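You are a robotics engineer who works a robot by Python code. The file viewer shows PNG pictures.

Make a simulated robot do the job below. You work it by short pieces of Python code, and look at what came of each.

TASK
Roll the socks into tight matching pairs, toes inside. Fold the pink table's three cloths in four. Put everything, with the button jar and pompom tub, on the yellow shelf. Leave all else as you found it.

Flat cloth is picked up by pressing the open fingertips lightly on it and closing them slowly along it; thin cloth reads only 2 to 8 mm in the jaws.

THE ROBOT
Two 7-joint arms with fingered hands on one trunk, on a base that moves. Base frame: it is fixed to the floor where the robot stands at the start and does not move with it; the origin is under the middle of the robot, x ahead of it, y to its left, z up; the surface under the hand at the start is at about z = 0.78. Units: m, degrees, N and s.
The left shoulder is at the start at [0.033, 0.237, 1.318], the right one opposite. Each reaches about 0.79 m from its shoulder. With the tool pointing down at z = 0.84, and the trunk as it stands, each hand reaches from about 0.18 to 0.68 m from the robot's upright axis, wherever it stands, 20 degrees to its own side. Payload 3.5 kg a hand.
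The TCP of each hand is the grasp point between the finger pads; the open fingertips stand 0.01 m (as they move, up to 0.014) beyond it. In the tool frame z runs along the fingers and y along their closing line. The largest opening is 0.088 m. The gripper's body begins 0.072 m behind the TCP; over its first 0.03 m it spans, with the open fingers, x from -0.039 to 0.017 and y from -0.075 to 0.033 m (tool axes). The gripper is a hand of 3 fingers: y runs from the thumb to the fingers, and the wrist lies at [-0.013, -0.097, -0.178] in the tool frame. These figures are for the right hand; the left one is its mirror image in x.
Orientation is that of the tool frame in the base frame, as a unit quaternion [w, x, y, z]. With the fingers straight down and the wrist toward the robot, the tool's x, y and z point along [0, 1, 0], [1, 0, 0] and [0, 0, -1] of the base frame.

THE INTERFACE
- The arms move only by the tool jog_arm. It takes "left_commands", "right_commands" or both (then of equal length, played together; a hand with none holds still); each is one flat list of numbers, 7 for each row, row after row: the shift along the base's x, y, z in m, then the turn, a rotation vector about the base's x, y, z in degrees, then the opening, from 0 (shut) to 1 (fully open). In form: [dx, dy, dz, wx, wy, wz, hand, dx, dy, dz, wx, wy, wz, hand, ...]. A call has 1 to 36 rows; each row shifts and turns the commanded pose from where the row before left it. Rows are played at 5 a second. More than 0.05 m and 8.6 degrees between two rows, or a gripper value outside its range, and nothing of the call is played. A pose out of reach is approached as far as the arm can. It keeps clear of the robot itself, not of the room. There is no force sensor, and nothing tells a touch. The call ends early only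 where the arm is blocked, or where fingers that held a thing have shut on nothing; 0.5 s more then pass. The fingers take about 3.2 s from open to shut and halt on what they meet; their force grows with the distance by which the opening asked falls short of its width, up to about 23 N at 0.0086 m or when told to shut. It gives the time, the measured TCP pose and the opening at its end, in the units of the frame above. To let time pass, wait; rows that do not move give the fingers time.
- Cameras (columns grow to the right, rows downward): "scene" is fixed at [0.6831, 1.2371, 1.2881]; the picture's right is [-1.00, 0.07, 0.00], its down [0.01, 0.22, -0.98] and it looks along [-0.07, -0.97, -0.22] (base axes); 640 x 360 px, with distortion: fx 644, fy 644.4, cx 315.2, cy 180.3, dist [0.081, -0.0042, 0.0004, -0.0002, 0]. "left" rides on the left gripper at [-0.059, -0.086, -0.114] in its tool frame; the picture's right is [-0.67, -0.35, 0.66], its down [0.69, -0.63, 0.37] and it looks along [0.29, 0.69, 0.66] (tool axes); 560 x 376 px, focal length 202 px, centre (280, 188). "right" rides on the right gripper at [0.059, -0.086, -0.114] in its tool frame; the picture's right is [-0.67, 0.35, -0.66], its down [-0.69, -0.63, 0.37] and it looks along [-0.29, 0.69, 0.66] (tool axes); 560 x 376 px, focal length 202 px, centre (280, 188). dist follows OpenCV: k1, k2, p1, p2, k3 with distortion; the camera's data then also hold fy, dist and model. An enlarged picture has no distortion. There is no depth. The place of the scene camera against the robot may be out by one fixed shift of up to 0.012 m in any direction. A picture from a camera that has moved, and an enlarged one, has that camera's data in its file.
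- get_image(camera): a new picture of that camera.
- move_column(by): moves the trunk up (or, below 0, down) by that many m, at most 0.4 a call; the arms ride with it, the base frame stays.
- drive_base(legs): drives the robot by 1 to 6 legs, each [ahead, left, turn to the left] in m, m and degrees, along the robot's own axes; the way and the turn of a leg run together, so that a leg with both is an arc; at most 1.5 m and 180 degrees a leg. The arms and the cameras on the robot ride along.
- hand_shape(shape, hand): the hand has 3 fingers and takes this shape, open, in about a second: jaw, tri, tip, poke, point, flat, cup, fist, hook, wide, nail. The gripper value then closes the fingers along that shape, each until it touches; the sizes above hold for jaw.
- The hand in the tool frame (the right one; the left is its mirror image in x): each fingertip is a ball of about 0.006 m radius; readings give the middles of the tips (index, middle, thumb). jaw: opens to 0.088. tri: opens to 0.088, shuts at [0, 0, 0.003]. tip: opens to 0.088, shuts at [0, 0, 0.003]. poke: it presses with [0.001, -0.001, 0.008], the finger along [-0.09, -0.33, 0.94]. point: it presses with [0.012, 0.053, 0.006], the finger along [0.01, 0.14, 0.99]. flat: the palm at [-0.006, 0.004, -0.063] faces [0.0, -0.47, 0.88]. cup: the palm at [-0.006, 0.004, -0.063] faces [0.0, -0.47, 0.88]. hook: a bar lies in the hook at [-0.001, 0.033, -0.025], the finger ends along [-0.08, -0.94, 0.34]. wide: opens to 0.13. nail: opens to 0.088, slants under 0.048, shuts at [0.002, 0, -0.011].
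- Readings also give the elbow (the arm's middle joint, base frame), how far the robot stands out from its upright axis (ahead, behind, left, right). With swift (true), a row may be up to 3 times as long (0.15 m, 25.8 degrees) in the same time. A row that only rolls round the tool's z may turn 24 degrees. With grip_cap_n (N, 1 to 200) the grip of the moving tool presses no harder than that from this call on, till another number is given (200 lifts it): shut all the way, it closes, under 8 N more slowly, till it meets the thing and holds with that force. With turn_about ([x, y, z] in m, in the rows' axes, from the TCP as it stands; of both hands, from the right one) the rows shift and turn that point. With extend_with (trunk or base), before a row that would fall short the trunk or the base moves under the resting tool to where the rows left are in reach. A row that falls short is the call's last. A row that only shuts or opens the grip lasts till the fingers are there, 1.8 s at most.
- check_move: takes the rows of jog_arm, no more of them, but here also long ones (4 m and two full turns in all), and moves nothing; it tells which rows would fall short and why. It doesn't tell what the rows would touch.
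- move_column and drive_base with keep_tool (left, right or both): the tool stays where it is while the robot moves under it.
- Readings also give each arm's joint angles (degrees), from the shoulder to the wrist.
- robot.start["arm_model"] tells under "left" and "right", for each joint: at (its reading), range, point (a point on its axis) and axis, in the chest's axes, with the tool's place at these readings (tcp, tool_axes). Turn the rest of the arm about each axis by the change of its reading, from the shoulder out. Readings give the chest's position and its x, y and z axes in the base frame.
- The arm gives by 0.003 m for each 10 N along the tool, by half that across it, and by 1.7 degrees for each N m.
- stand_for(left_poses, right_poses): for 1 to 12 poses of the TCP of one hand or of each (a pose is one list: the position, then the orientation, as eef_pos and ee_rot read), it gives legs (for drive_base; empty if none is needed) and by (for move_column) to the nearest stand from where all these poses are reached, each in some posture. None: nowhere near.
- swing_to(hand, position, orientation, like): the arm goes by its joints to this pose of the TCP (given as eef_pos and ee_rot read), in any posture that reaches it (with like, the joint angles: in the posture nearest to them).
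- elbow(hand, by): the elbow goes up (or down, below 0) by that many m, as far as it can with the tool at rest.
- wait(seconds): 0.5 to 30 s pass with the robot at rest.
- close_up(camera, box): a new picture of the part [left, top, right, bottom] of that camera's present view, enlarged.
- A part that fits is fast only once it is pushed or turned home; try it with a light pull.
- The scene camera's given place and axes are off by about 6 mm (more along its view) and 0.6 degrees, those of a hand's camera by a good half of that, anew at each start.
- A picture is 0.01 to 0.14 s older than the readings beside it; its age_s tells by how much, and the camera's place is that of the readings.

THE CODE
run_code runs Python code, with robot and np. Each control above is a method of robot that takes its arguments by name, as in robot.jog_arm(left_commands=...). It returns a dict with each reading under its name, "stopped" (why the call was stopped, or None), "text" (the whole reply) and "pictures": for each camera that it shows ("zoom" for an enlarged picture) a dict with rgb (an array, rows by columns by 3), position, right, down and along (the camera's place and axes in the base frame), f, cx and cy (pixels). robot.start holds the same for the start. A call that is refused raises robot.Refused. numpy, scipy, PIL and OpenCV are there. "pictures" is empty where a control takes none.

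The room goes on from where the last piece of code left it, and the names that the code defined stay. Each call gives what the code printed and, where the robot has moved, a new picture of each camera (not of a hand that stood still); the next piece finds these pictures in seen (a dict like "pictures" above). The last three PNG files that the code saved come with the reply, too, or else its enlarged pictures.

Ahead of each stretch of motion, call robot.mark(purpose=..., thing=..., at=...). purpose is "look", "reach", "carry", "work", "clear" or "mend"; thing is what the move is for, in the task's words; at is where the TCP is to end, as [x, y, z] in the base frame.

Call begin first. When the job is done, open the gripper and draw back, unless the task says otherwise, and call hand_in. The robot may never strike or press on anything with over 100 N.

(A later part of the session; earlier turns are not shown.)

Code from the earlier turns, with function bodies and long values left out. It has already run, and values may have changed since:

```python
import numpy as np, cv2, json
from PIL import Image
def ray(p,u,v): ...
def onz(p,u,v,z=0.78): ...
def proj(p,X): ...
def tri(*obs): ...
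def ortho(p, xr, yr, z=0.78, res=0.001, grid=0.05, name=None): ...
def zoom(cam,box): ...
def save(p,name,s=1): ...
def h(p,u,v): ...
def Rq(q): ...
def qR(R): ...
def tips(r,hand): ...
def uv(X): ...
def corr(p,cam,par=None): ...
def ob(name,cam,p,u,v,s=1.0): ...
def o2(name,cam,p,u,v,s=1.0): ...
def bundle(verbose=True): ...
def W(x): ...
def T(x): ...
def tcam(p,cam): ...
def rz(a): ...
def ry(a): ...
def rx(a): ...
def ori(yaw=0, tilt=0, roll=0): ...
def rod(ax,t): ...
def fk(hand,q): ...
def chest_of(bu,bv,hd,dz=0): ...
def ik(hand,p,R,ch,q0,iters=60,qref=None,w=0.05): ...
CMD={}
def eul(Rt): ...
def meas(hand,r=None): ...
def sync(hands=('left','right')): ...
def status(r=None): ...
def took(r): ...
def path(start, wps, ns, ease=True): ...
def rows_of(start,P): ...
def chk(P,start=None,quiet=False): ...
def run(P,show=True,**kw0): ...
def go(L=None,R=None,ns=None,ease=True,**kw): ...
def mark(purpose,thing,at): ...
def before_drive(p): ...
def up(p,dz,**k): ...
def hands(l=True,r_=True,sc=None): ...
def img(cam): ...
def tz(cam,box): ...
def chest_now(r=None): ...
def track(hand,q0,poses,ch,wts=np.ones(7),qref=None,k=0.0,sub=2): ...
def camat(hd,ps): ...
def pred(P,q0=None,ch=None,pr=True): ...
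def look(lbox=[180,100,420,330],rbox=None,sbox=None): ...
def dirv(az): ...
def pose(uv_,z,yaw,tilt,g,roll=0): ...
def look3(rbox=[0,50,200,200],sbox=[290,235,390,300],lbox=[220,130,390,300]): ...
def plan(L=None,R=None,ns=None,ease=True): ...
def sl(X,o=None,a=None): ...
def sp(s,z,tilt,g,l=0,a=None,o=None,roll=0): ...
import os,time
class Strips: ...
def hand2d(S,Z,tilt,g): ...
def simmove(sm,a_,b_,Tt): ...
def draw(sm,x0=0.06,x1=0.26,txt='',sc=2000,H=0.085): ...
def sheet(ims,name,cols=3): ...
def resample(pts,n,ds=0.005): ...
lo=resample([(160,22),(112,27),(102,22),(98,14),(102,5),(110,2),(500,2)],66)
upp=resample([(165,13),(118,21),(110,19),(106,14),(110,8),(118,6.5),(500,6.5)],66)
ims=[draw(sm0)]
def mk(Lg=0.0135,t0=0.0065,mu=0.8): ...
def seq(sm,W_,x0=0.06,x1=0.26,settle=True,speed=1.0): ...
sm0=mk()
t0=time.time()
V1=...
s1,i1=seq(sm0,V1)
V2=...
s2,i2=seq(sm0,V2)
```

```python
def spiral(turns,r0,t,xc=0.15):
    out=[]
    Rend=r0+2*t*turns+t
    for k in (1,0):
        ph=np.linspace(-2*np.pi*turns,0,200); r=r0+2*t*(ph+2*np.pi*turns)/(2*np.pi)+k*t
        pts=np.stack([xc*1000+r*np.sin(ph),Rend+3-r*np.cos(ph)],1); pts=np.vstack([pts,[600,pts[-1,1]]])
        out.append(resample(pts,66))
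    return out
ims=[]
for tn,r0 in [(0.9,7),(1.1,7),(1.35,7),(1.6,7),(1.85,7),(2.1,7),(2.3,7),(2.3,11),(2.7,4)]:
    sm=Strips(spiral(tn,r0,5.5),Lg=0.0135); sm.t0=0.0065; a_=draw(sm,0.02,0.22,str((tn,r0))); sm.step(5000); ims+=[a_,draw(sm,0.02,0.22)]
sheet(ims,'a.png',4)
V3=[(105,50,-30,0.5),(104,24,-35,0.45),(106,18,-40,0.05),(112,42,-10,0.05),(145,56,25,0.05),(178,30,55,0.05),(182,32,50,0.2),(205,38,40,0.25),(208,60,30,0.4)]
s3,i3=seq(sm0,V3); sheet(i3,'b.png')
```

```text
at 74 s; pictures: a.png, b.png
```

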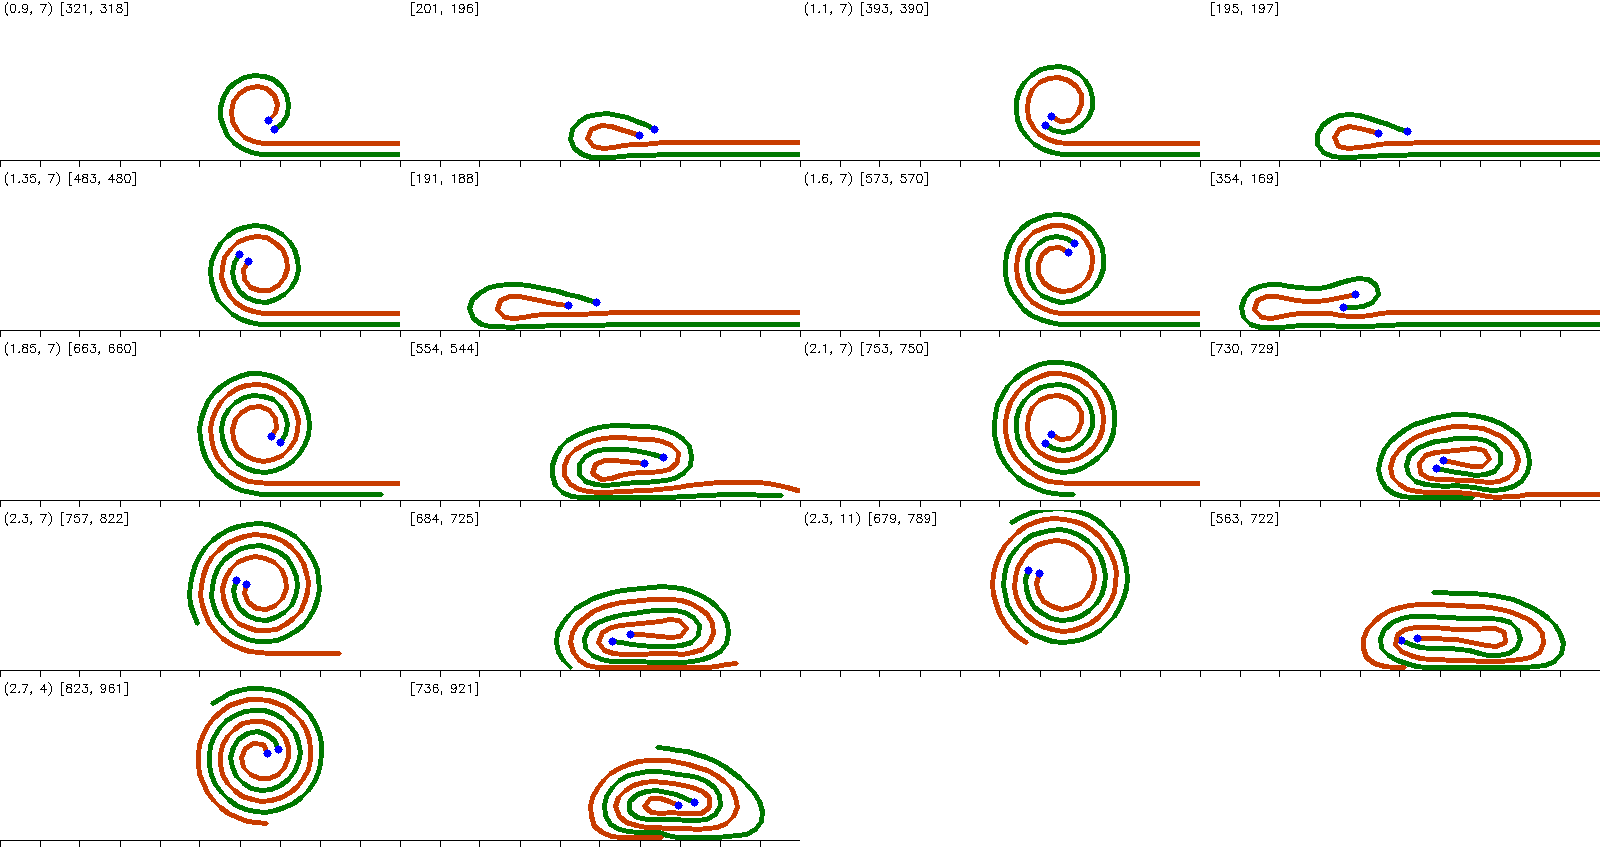

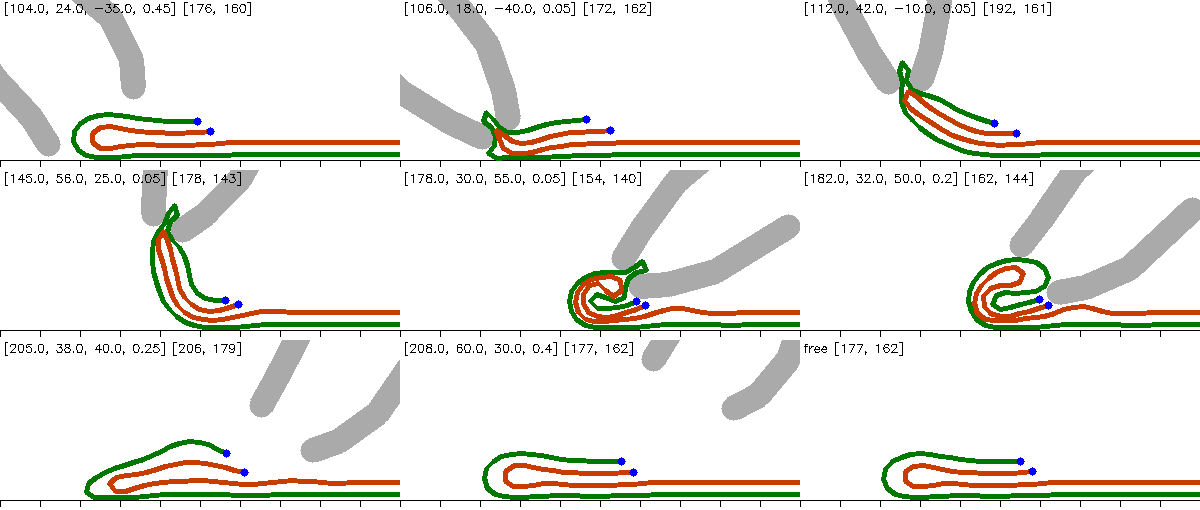

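```python
def tp(Tp,Fp):
    Tp=np.array(Tp,float); Fp=np.array(Fp,float); D=np.linalg.norm(Fp-Tp); t=np.arctan2(Tp[1]-Fp[1],Fp[0]-Tp[0]); m=(Tp+Fp)/2
    return (m[0]+2.5*np.sin(t),m[1]+2.5*np.cos(t),np.degrees(t),min(max((D-12)/88,0),1))
def lerp_tips(keys,n=3):
    out=[]
    for (T0,F0),(T1,F1) in zip(keys[:-1],keys[1:]):
        for k in range(1,n+1): out.append(tp(np.array(T0)+(np.array(T1)-T0)*k/n,np.array(F0)+(np.array(F1)-F0)*k/n))
    return out
def runtips(sm,keys,x0,x1,ims,n=2,H=0.085):
    cur=tp(*keys[0])
    for a_,b_ in zip(keys[:-1],keys[1:]):
        for b2 in lerp_tips([a_,b_],n):
            Tt=max(np.hypot(b2[0]-cur[0],b2[1]-cur[1])/90,abs(b2[2]-cur[2])/120,abs(b2[3]-cur[3])/0.9,0.06)
            simmove(sm,cur,b2,Tt); cur=b2
        if ims is not None: ims.append(draw(sm,x0,x1,str(np.round(b_).astype(int).tolist()),sc=1800,H=H))
    return keys[-1]
def pol(c,r,a): return np.array([c[0]+r*np.sin(np.radians(a)),c[1]+r*np.cos(np.radians(a))])
def cycle(c,R,R2,sq=0.6,a0=35,a1=45,adv=0.8,press=0.7):
    # c: s of the roll's centre; R its free radius
    keys=[]; rh=R*sq+6
    zc0=max(R*0.95,6.5+rh*np.sin(np.radians(a0))); zc1=max(R2,15+rh*np.sin(np.radians(a1)))
    for k in range(4):
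        f=k/3; a=-a0+(a0+a1)*f; C=(c+adv*R*np.radians(a0+a1)*f,zc0+(zc1-zc0)*f)
        keys.append((pol(C,rh,a-90),pol(C,rh,a+90)))
    c2=C[0]+0.5*R2; zt=2*R2*press+6
    keys.append((np.array([c2-4,zt+2]),np.array([c2+R2*1.3+14,19])))
    keys.append((np.array([c2+4,zt]),np.array([c2+R2*1.3+14,zt+4])))
    keys.append((np.array([c2+4,zt]),np.array([c2+19,zt-3])))
    Fh=np.array([c2+20,zt-5])
    keys.append((np.array([c2-8,2*R2+9]),Fh))
    keys.append((np.array([c2-R2*1.3-12,2*R2]),Fh))
    keys.append((np.array([c2-R2*1.3-12,7]),Fh))
    return keys,c2
sm=sm0.copy(); ims=[]; t0=time.time()
k0=[((86,45),(176,45)),((86,8),(176,15)),((104,7),(158,16))]
last=runtips(sm,k0,0.08,0.28,ims)
c=132
for R,R2 in [(16,18),(18,20)]:
    keys,c=cycle(c,R,R2); last=runtips(sm,[last]+keys,0.08,0.28,ims); c+=2
print(time.time()-t0); sheet(ims,'a.png',4)
```

```text
9.385436773300171
at 74 s; pictures: a.png
```

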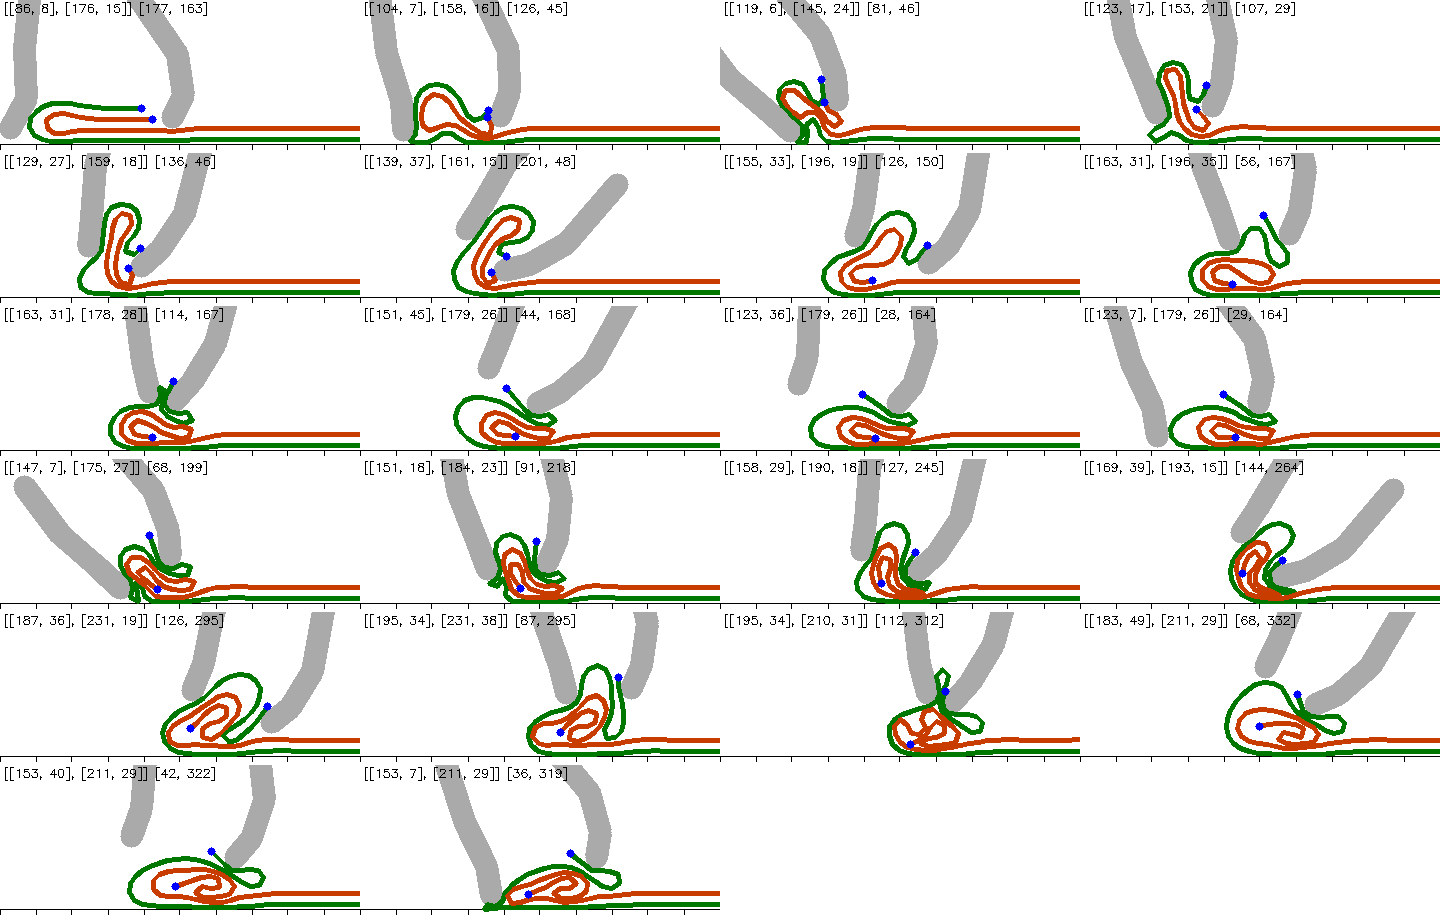

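```python
def trial(back,carry,lift=50,Lg=0.0135,t0=0.006,zf=17,show=True,end_t=55):
    sm=mk(Lg,t0); ims=[]
    f=150-back
    keys=[((95,48),(150,45)),((95,20),(150,zf+2)),((f-56,10),(f,zf+1)),((f-54,6.5),(f,zf)),((f-24,7),(f,zf)),((f-11,11),(f,zf+3))]
    last=runtips(sm,keys,0.04,0.24,ims)
    a_=tp(*last); S=a_[0]
    W_=[a_,(S+6,lift*0.75,-5,0.03),(S+carry*0.55,lift,30,0.03),(S+carry,28,end_t,0.03),(S+carry+3,27,end_t-15,0.2),(S+carry+8,26,20,0.3),(S+carry+8,60,10,0.4)]
    sm,i2=seq(sm,W_,0.04,0.22)
    return sm,[cv2.resize(i,(360,153)) for i in ims+i2]
t0=time.time(); allims=[]
for back,carry in [(45,62),(30,72)]:
    sm,ims=trial(back,carry); allims+=ims
print(time.time()-t0); sheet(allims,'a.png',4)
```

```text
12.945224285125732
at 74 s; pictures: a.png
```

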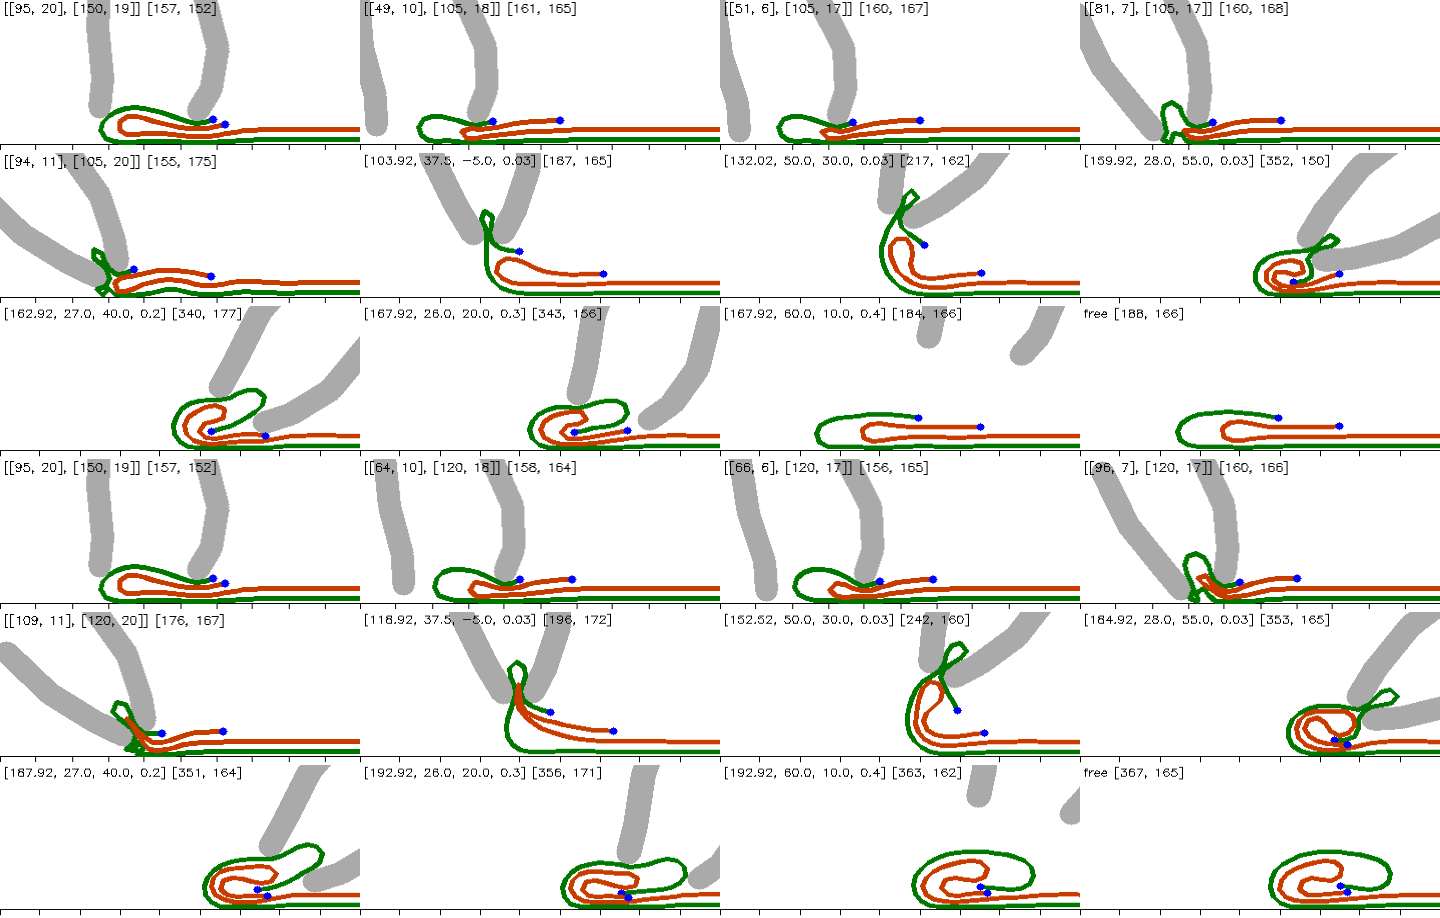

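```python
def extent(sm):
    # rear, front, top of the packet (mm)
    p=sm.x*1000; hi=p[p[:,1]>2.2*sm.t0*1000+1]
    return p[:,0].min(), hi[:,0].max(), p[:,1].max()
def transfer(tT,front,zp,rear,H):
    # thumb pressing at tT; fingers go out, come on top, thumb goes behind
    tx=tT[0]; F=np.array([tx+15,zp+1])
    return [((tx,zp+2),(front+14,18)),((tx,zp),(front+12,H+10)),((tx,zp),(tx+17,H+8)),((tx,zp),F),((tx-8,H+9),F),((rear-14,H+6),F),((rear-14,6.5),F)]
X0,X1=0.04,0.24
sm=mk(0.0135,0.006); ims=[]
keys=[((135,50),(176,15)),((116,38),(143,15)),((132,24),(142,16)),((84,25),(93,17))]
last=runtips(sm,keys,X0,X1,ims); print(extent(sm))
rear,front,H=extent(sm)
keys=[last]+transfer((86,0),front,14,rear,20); last=runtips(sm,keys,X0,X1,ims); print(extent(sm))
F=last[1]
keys=[last,((F[0]-22,7),F),((F[0]-11,10),(F[0],F[1]+2))]; last=runtips(sm,keys,X0,X1,ims)
a_=tp(*last); S=a_[0]
W_=[a_,(S+4,40,-5,0.02),(S+28,48,30,0.02),(S+52,27,52,0.02)]
sm,i2=seq(sm,W_,X0,X1,settle=False); ims+=[cv2.resize(i,(360,153)) for i in i2]
smA=sm.copy()
sm,i2=seq(sm,[W_[-1],(S+60,24,20,0.3),(S+60,60,10,0.4)],X0,X1); ims+=[cv2.resize(i,(360,153)) for i in i2]
sheet([cv2.resize(i,(360,153)) for i in ims],'a.png',4)
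```

```text
(np.float64(57.73703840386848), np.float64(82.04903973828746), np.float64(20.553405771913656))
Traceback (most recent call last):
  File "code50", line 15, in <module>
    keys=[last]+transfer((86,0),front,14,rear,20); last=runtips(sm,keys,X0,X1,ims); print(extent(sm))
                                                                                          ~~~~~~^^^^
  File "code50", line 5, in extent
    return p[:,0].min(), hi[:,0].max(), p[:,1].max()
                         ~~~~~~~~~~~^^
ValueError: zero-size array to reduction operation maximum which has no identity
at 74 s; pictures: none, as the robot has not moved
```

```python
def extent(sm):
    p=sm.x*1000; hi=p[p[:,1]>2.2*sm.t0*1000+1]
    return p[:,0].min(), (hi[:,0].max() if len(hi) else 0), p[:,1].max()
sheet([cv2.resize(i,(360,153)) for i in ims],'a.png',4)
```

```text
at 74 s; pictures: a.png
```

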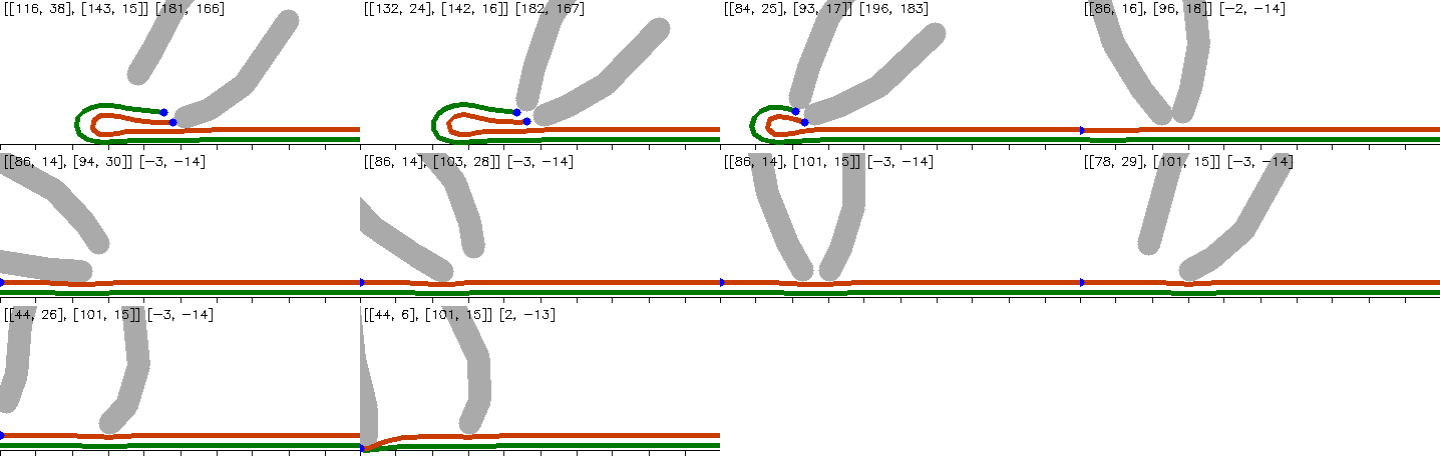

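```python
def mk2(Lg,t0,mu,dlo=0):
    l=resample([(160+dlo,22),(112,27),(102,22),(98,14),(102,5),(110,2),(500,2)],66)
    sm=Strips([l+[0,0.001],upp+[0,0.002]],Lg=Lg,mu=mu); sm.t0=t0; sm.step(1500); return sm
def tr2(par,zf,fx,carry,ims):
    sm=mk2(*par)
    keys=[((120,50),(178,zf+8)),((90,36),(172,zf)),((fx-52,20),(fx+12,zf)),((fx-52,7),(fx,zf)),((fx-30,7),(fx,zf+1)),((fx-14,9),(fx-2,zf+5))]
    loc=[]; last=runtips(sm,keys,0.04,0.24,loc); ims+=loc[2:]
    a_=tp(*last); S=a_[0]
    W_=[a_,(S+4,36,-5,0.02),(S+carry*0.5,42,30,0.02),(S+carry,27,52,0.02),(S+carry+8,24,20,0.3),(S+carry+8,60,10,0.4)]
    sm,i2=seq(sm,W_,0.04,0.24); ims+=[i2[2],i2[3],i2[-1]]
    return sm
ims=[]; t0=time.time()
for par,zf in [((0.0135,0.006,0.8,0),15),((0.0135,0.006,0.8,0),18),((0.0135,0.006,0.8,0),21),((0.012,0.005,1.0,-8),14),((0.012,0.005,1.0,-8),17),((0.0135,0.006,0.6,-8),18)]:
    tr2(par,zf,112,58,ims)
print(time.time()-t0); sheet([cv2.resize(i,(280,120)) for i in ims],'a.png',6)
```

```text
38.55208873748779
at 74 s; pictures: a.png
```

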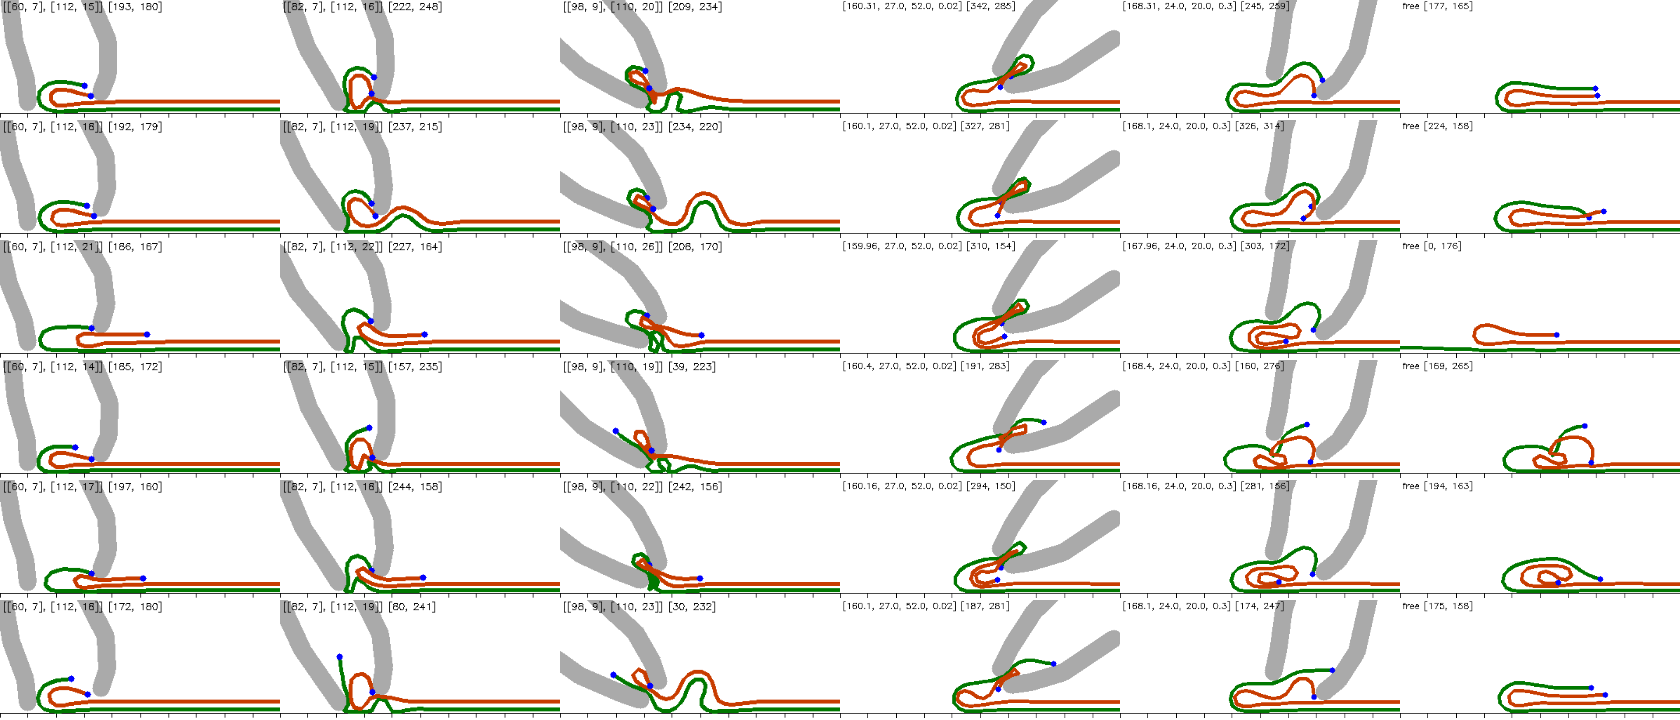

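```python
def flip(sm,fpos,zf,land,lift,zl,ims,rear=None,t_end=50,X0=0.08,X1=0.32,gap=0.03):
    r_,fr,H=extent(sm); rear=r_ if rear is None else rear
    F=np.array([rear+fpos,zf])
    keys=[((rear-14,H+15),(F[0],H+22)),((rear-12,6.5),F),((F[0]-22,7),F+[0,1]),((F[0]-10-gap*40,9),F+[0,5])]
    last=runtips(sm,keys,X0,X1,None); ims.append(draw(sm,X0,X1,'pinch'))
    a_=tp(*last); S=a_[0]; E=rear+land
    W_=[a_,(S+0.15*(E-S),lift*0.85,-5,gap),(S+0.6*(E-S),lift,28,gap),(E,zl,t_end,gap),(E+5,zl-2,30,0.3),(E+8,zl+35,15,0.4)]
    s2,i2=seq(sm,W_,X0,X1); ims+=[i2[1],i2[2],i2[3],i2[-1]]
    return s2
ims=[]; t0=time.time()
for par in [(0.0135,0.006,0.8,-8),(0.012,0.005,1.0,-8)]:
    sm=mk2(*par); print(np.round(extent(sm)))
    for land in (90,102,114):
        s2=flip(sm.copy(),34,14,land,58,30,ims); print(land,s2.turns(),np.round(extent(s2)))
print(time.time()-t0); sheet([cv2.resize(i,(336,119)) for i in ims],'a.png',5)
```

```text
[ 96. 151.  22.]
90 [352, 179] [156. 208.  31.]
102 [367, 178] [158. 212.  32.]
114 [369, 176] [163. 223.  32.]
[ 95. 151.  18.]
90 [368, 170] [140. 198.  27.]
102 [362, 170] [153. 211.  26.]
114 [368, 160] [158. 223.  25.]
42.2029345035553
at 74 s; pictures: a.png
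```

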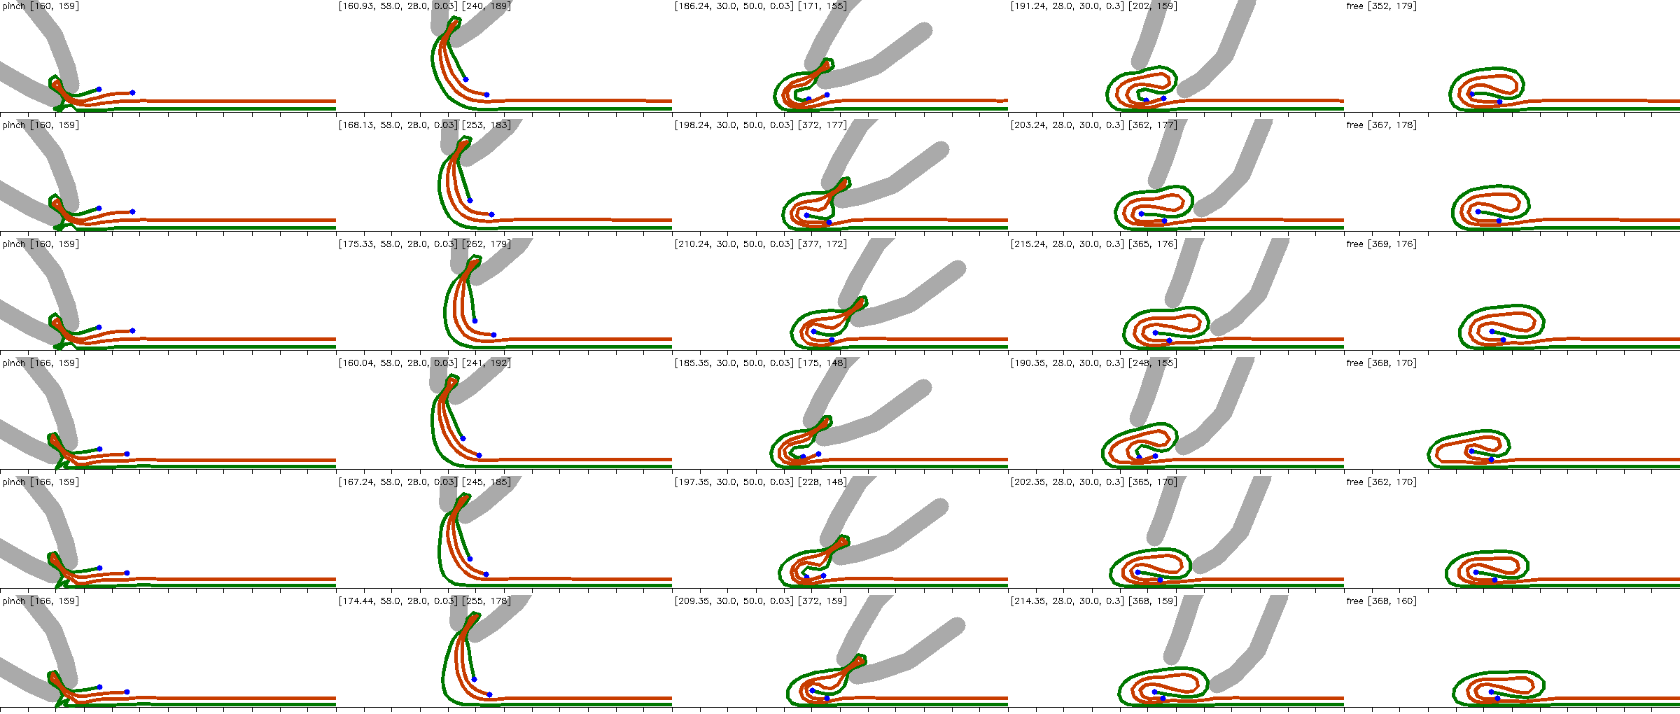

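```python
L_=tz('left',[240,150,440,340]); R_=tz('right',[60,80,230,200]); S_=tz('scene',[295,235,375,285])
save(L_,'a.png',2); save(S_,'b.png',2)
ortho(tz('right',[0,40,290,230]),(0.46,0.78),(-0.1,0.16),z=0.797,res=0.0004,grid=0.02,name='c.png')
```

```text
at 74 s; pictures: a.png, b.png, c.png
```

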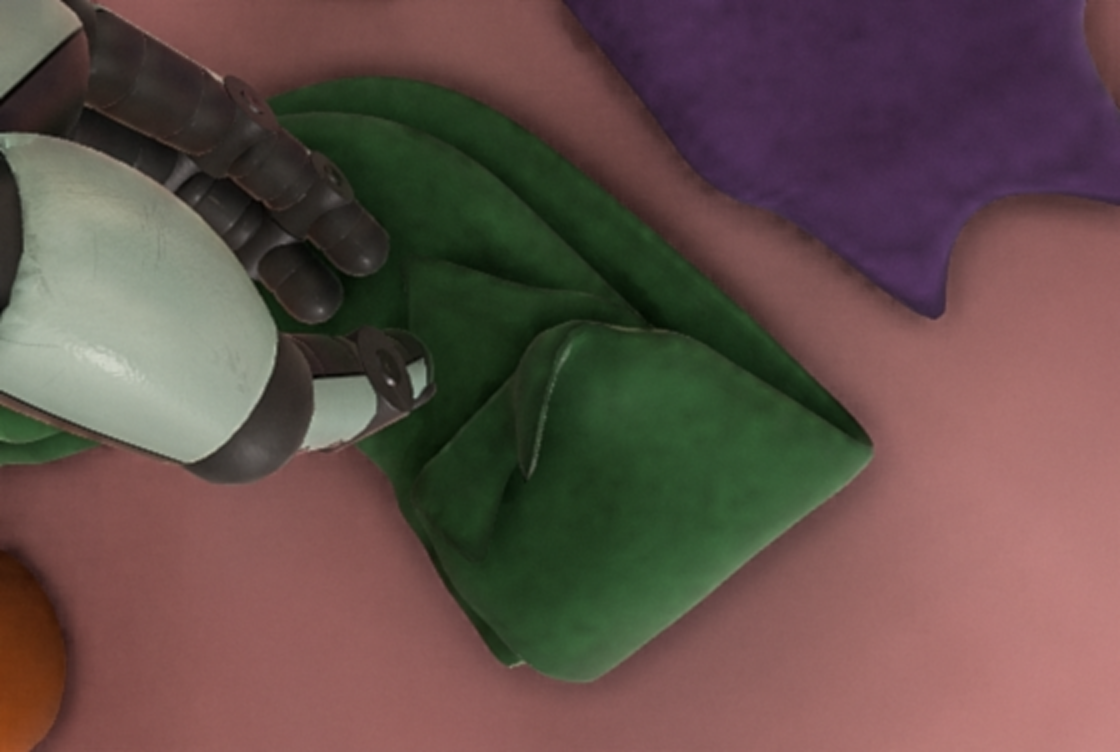

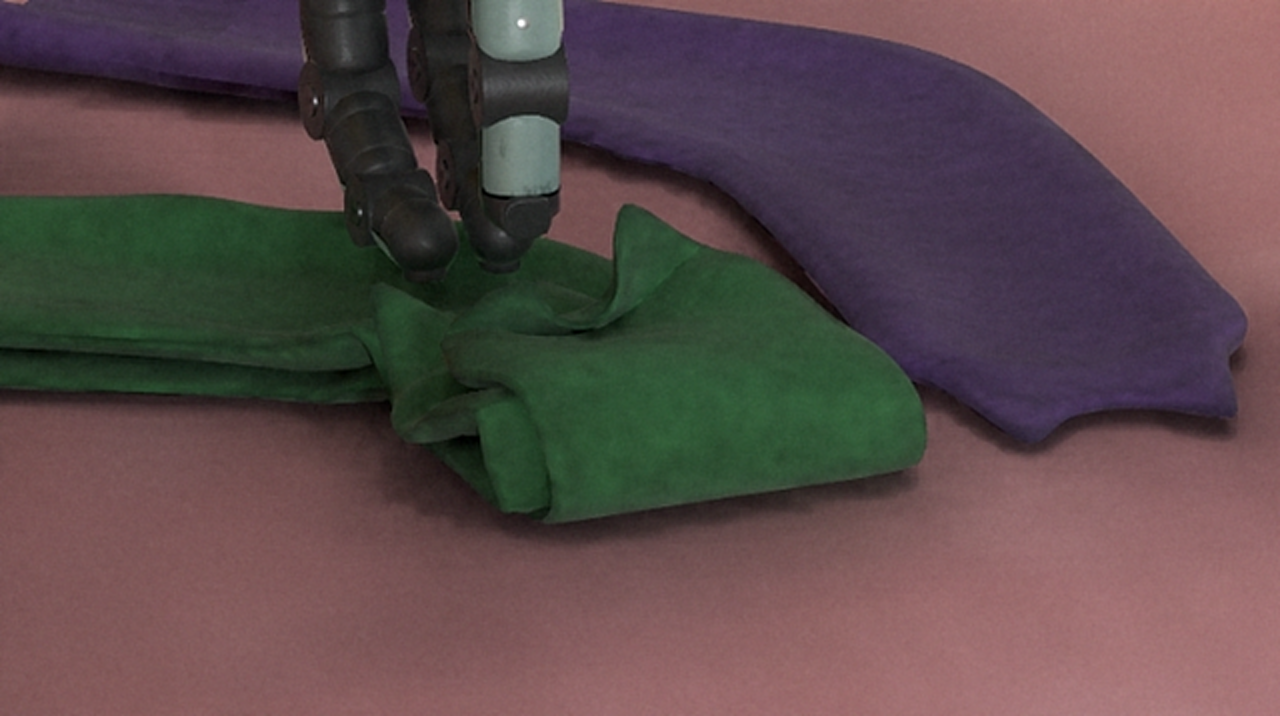

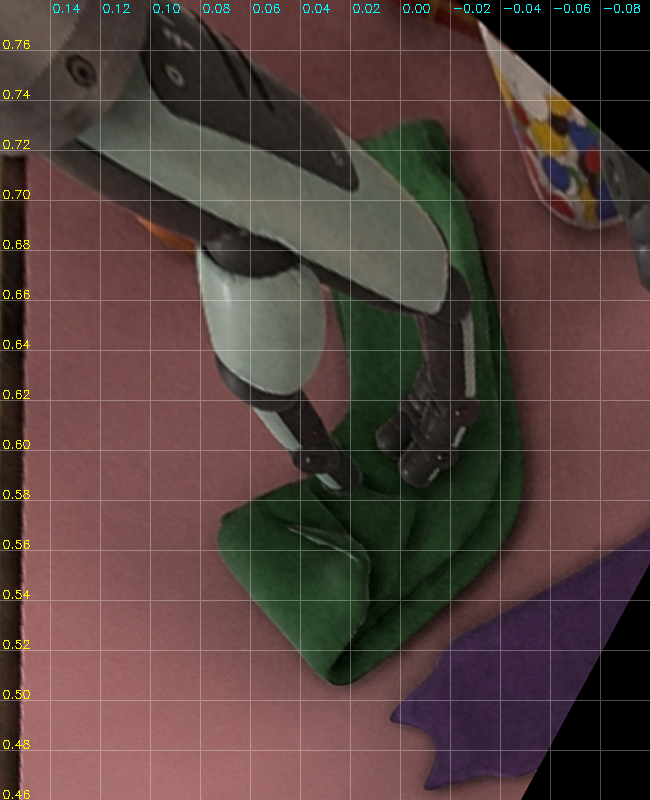

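```python
def tsp(Tp,Fp,l=0,a=None,o=None):
    S,Z,t,g=tp(Tp,Fp); return sp(S,Z,t,g,l=l,a=a,o=o)
mark('work','green socks',tsp((122,9),(133,18)))
go([sp(168,50,22,0.25,l=6),sp(112,52,-8,0.42,l=1),tsp((86,20),(127,29)),tsp((88,6.5),(134,14))],None,[3,5,3,3],show=False,grip_cap_n=10)
r=go([tsp((111,6.5),(134,14)),sp(129,15,-35,0)],None,[4,3],ease=False,grip_cap_n=10); print(r['left_fingertips'])
look3(rbox=[30,60,230,210])
```

```text
t 79.4 base [ 0.1385 -0.031 ] -10.1 chest [ 0.1404 -0.0301  1.1845] trunk [-0.261, 0.193]
  left [0.5533 0.0323 0.7946] [-54.4 -35.2   0.3] err mm [ 1.   0.1 -2.4] gap 0.0122 elbow [0.284 0.403 0.967] q [5.4, 48.2, -39.7, 111.8, 28.0, -7.2, 10.8]
  right [ 0.5506 -0.136   0.9187] [25.   0.2  9.7] err mm [ 0.6 -1.  -1.3] gap 0.0281 elbow [ 0.315 -0.423  0.981] q [40.6, 31.4, -37.9, 118.9, 70.4, -96.7, 62.3]
[[-0.0039, 0.0099, 0.0015], [0.0091, 0.0087, 0.0022], [-0.0011, -0.0061, 0.0003]]
at 79 s; pictures: scene, left, a.png, b.png, c.png
```

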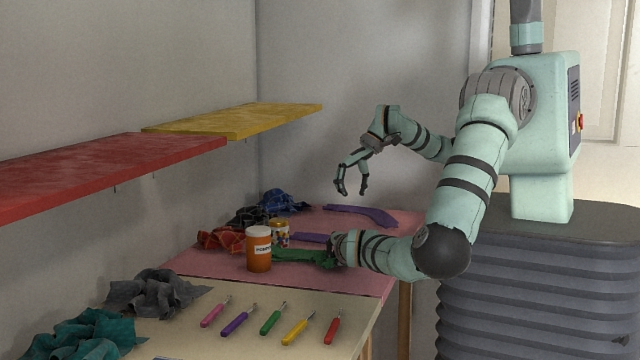

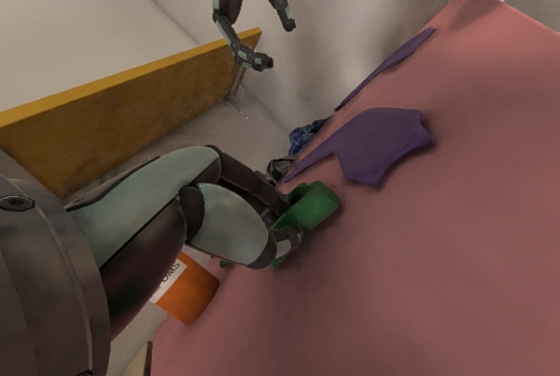

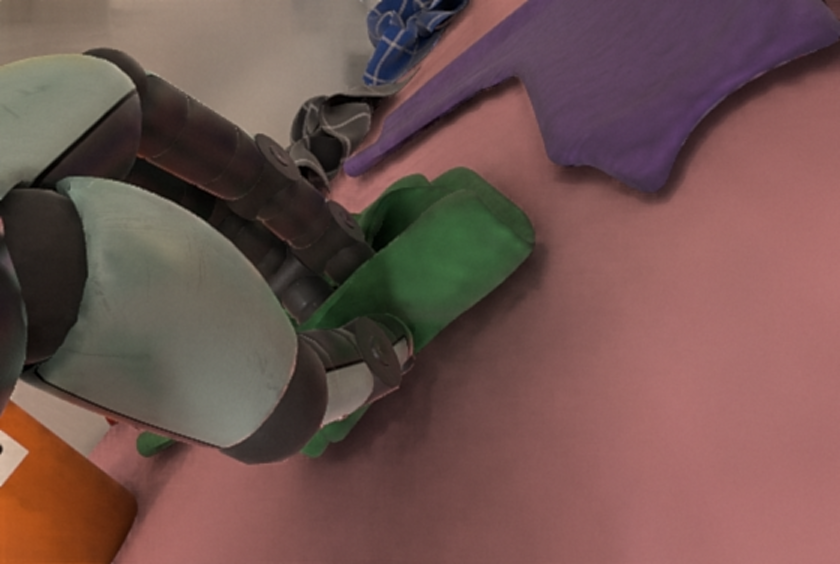

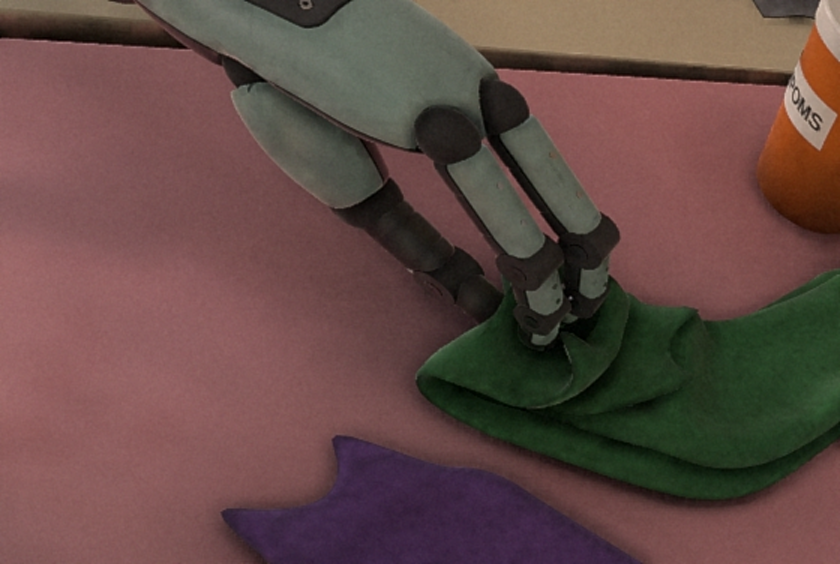

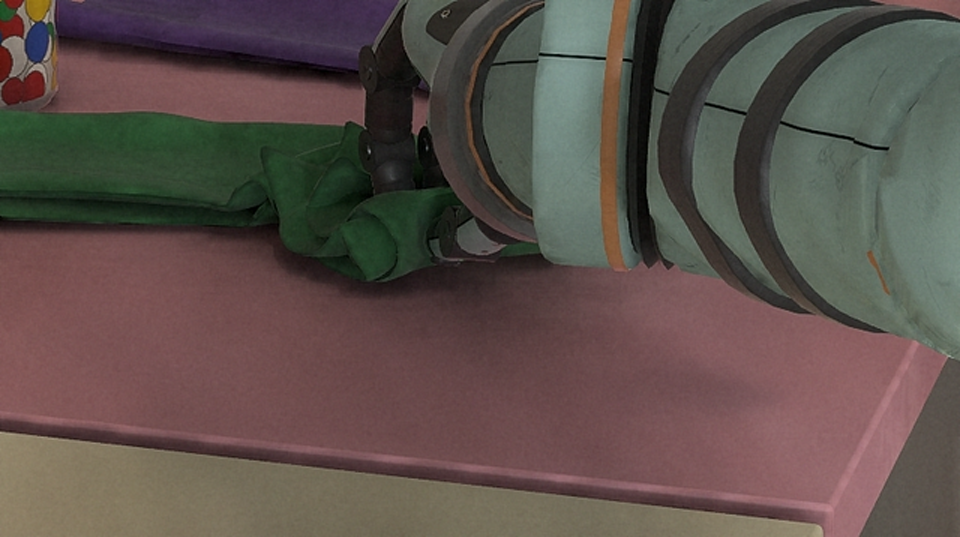

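```python
p0=CMD['left'][:2].copy(); n1=dirv(-34)
mark('work','green socks',pose(p0+0.073*n1,0.814,-14,48,0))
P=plan([pose(p0+0.008*n1,0.828,-50,-8,0),pose(p0+0.042*n1,0.842,-34,22,0)],None,[4,5]); chk(P)
r=run(P); print(r['left_fingertips'])
look3(rbox=[50,60,250,210],sbox=[280,225,380,290])
```

```text
left 9 rows, max step 0.0098 8.2
every row is in reach
t 81.7 base [ 0.1385 -0.031 ] -10.1 chest [ 0.1414 -0.031   1.1845] trunk [-0.261, 0.193]
  left [0.588  0.0084 0.8392] [-33.9  22.    0.5] err mm [ 0.9 -0.2 -2.8] gap 0.0084 elbow [0.455 0.291 1.004] q [44.7, 36.5, -46.1, 105.2, 79.4, -108.3, 70.2]
  right [ 0.5506 -0.1366  0.9186] [25.   0.2  9.8] err mm [ 0.6 -1.6 -1.4] gap 0.0281 elbow [ 0.315 -0.423  0.98 ] q [40.5, 31.4, -37.9, 119.2, 70.3, -96.8, 62.5]
[[-0.0053, 0.0076, 0.002], [0.0088, 0.0087, 0.0013], [0.0002, -0.0065, 0.0012]]
at 82 s; pictures: scene, left, a.png, b.png, c.png
```

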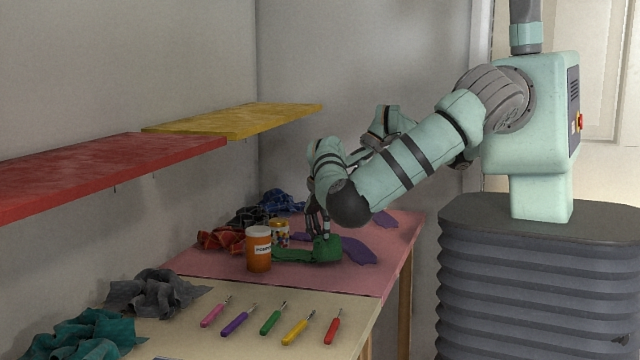

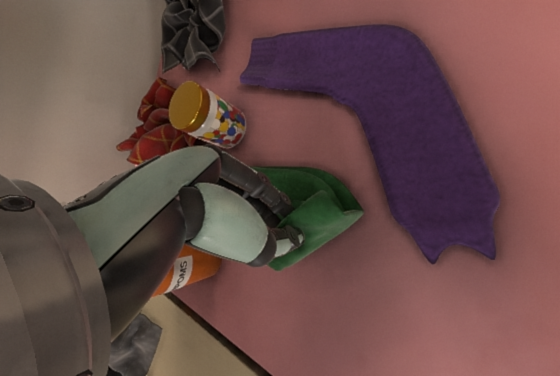

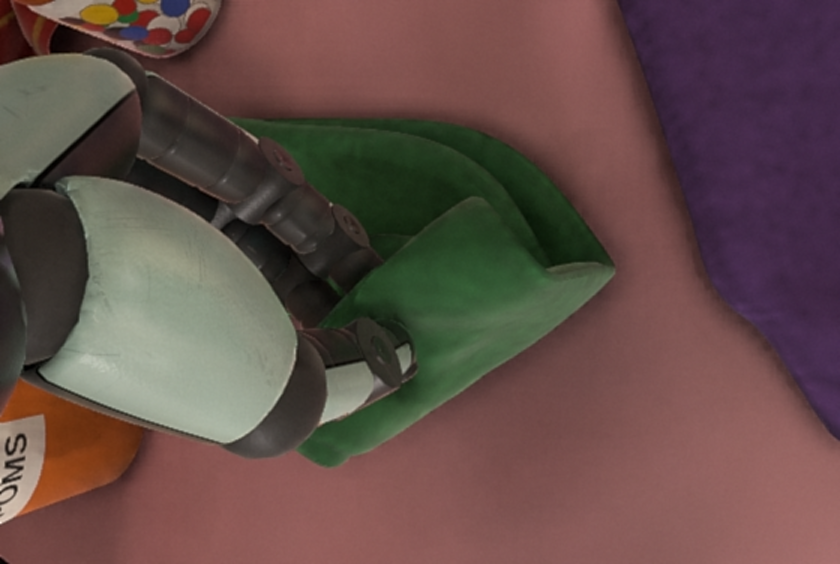

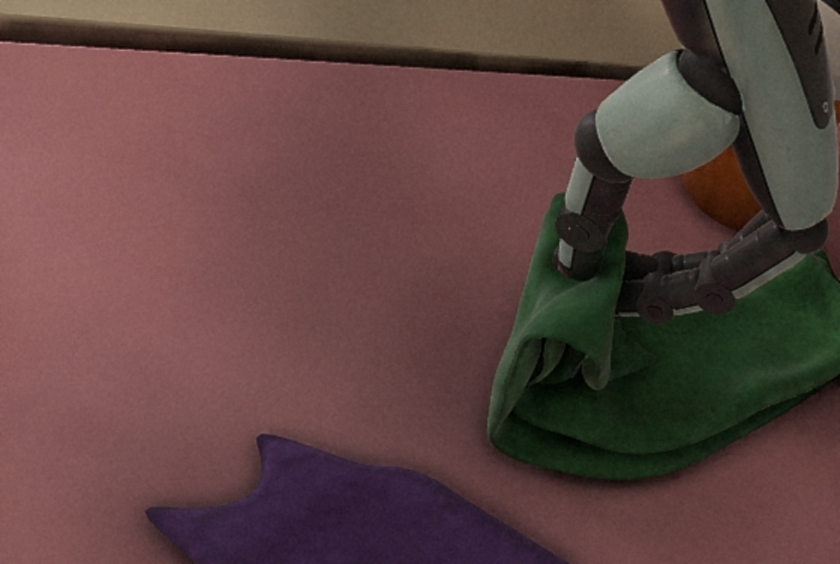

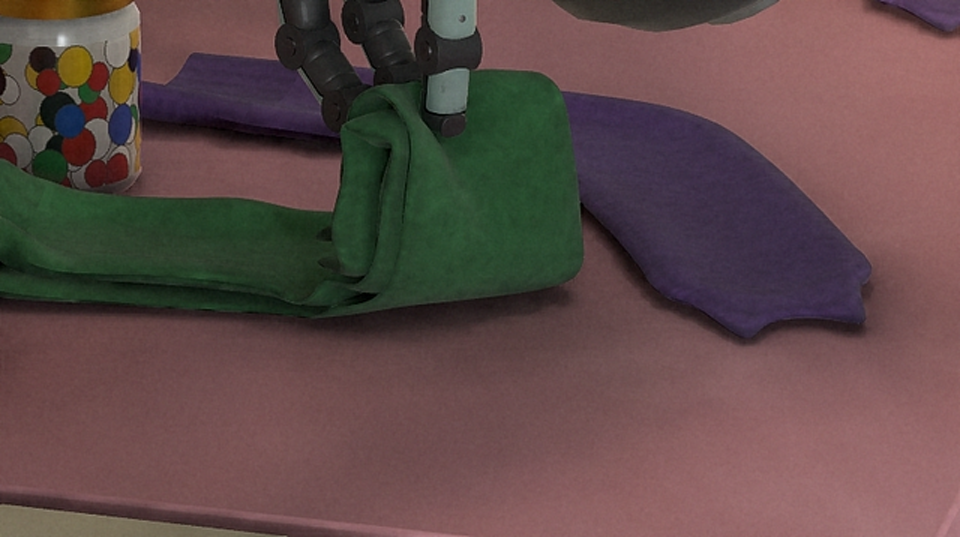

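```python
P=plan([[0.605,0.0,0.834,-23,36,0,0],[0.619,-0.005,0.814,-12,46,0,0]],None,[3,3]); chk(P)
r=run(P)
look3(rbox=[80,70,280,220],sbox=[270,225,370,290])
```

```text
left 6 rows, max step 0.0099 6.9
every row is in reach
t 84.5 base [ 0.1385 -0.031 ] -10.1 chest [ 0.1416 -0.0311  1.1845] trunk [-0.261, 0.193]
  left [ 0.6203 -0.005   0.8116] [-12.4  45.8   0.2] err mm [ 1.3 -0.  -2.4] gap 0.0059 elbow [0.493 0.213 1.029] q [57.4, 25.5, -49.6, 68.8, 99.4, -117.5, 81.6]
  right [ 0.5506 -0.1368  0.9186] [25.   0.2  9.8] err mm [ 0.6 -1.8 -1.4] gap 0.0281 elbow [ 0.315 -0.423  0.98 ] q [40.5, 31.4, -37.9, 119.2, 70.3, -96.8, 62.5]
at 85 s; pictures: scene, left, a.png, b.png, c.png
```

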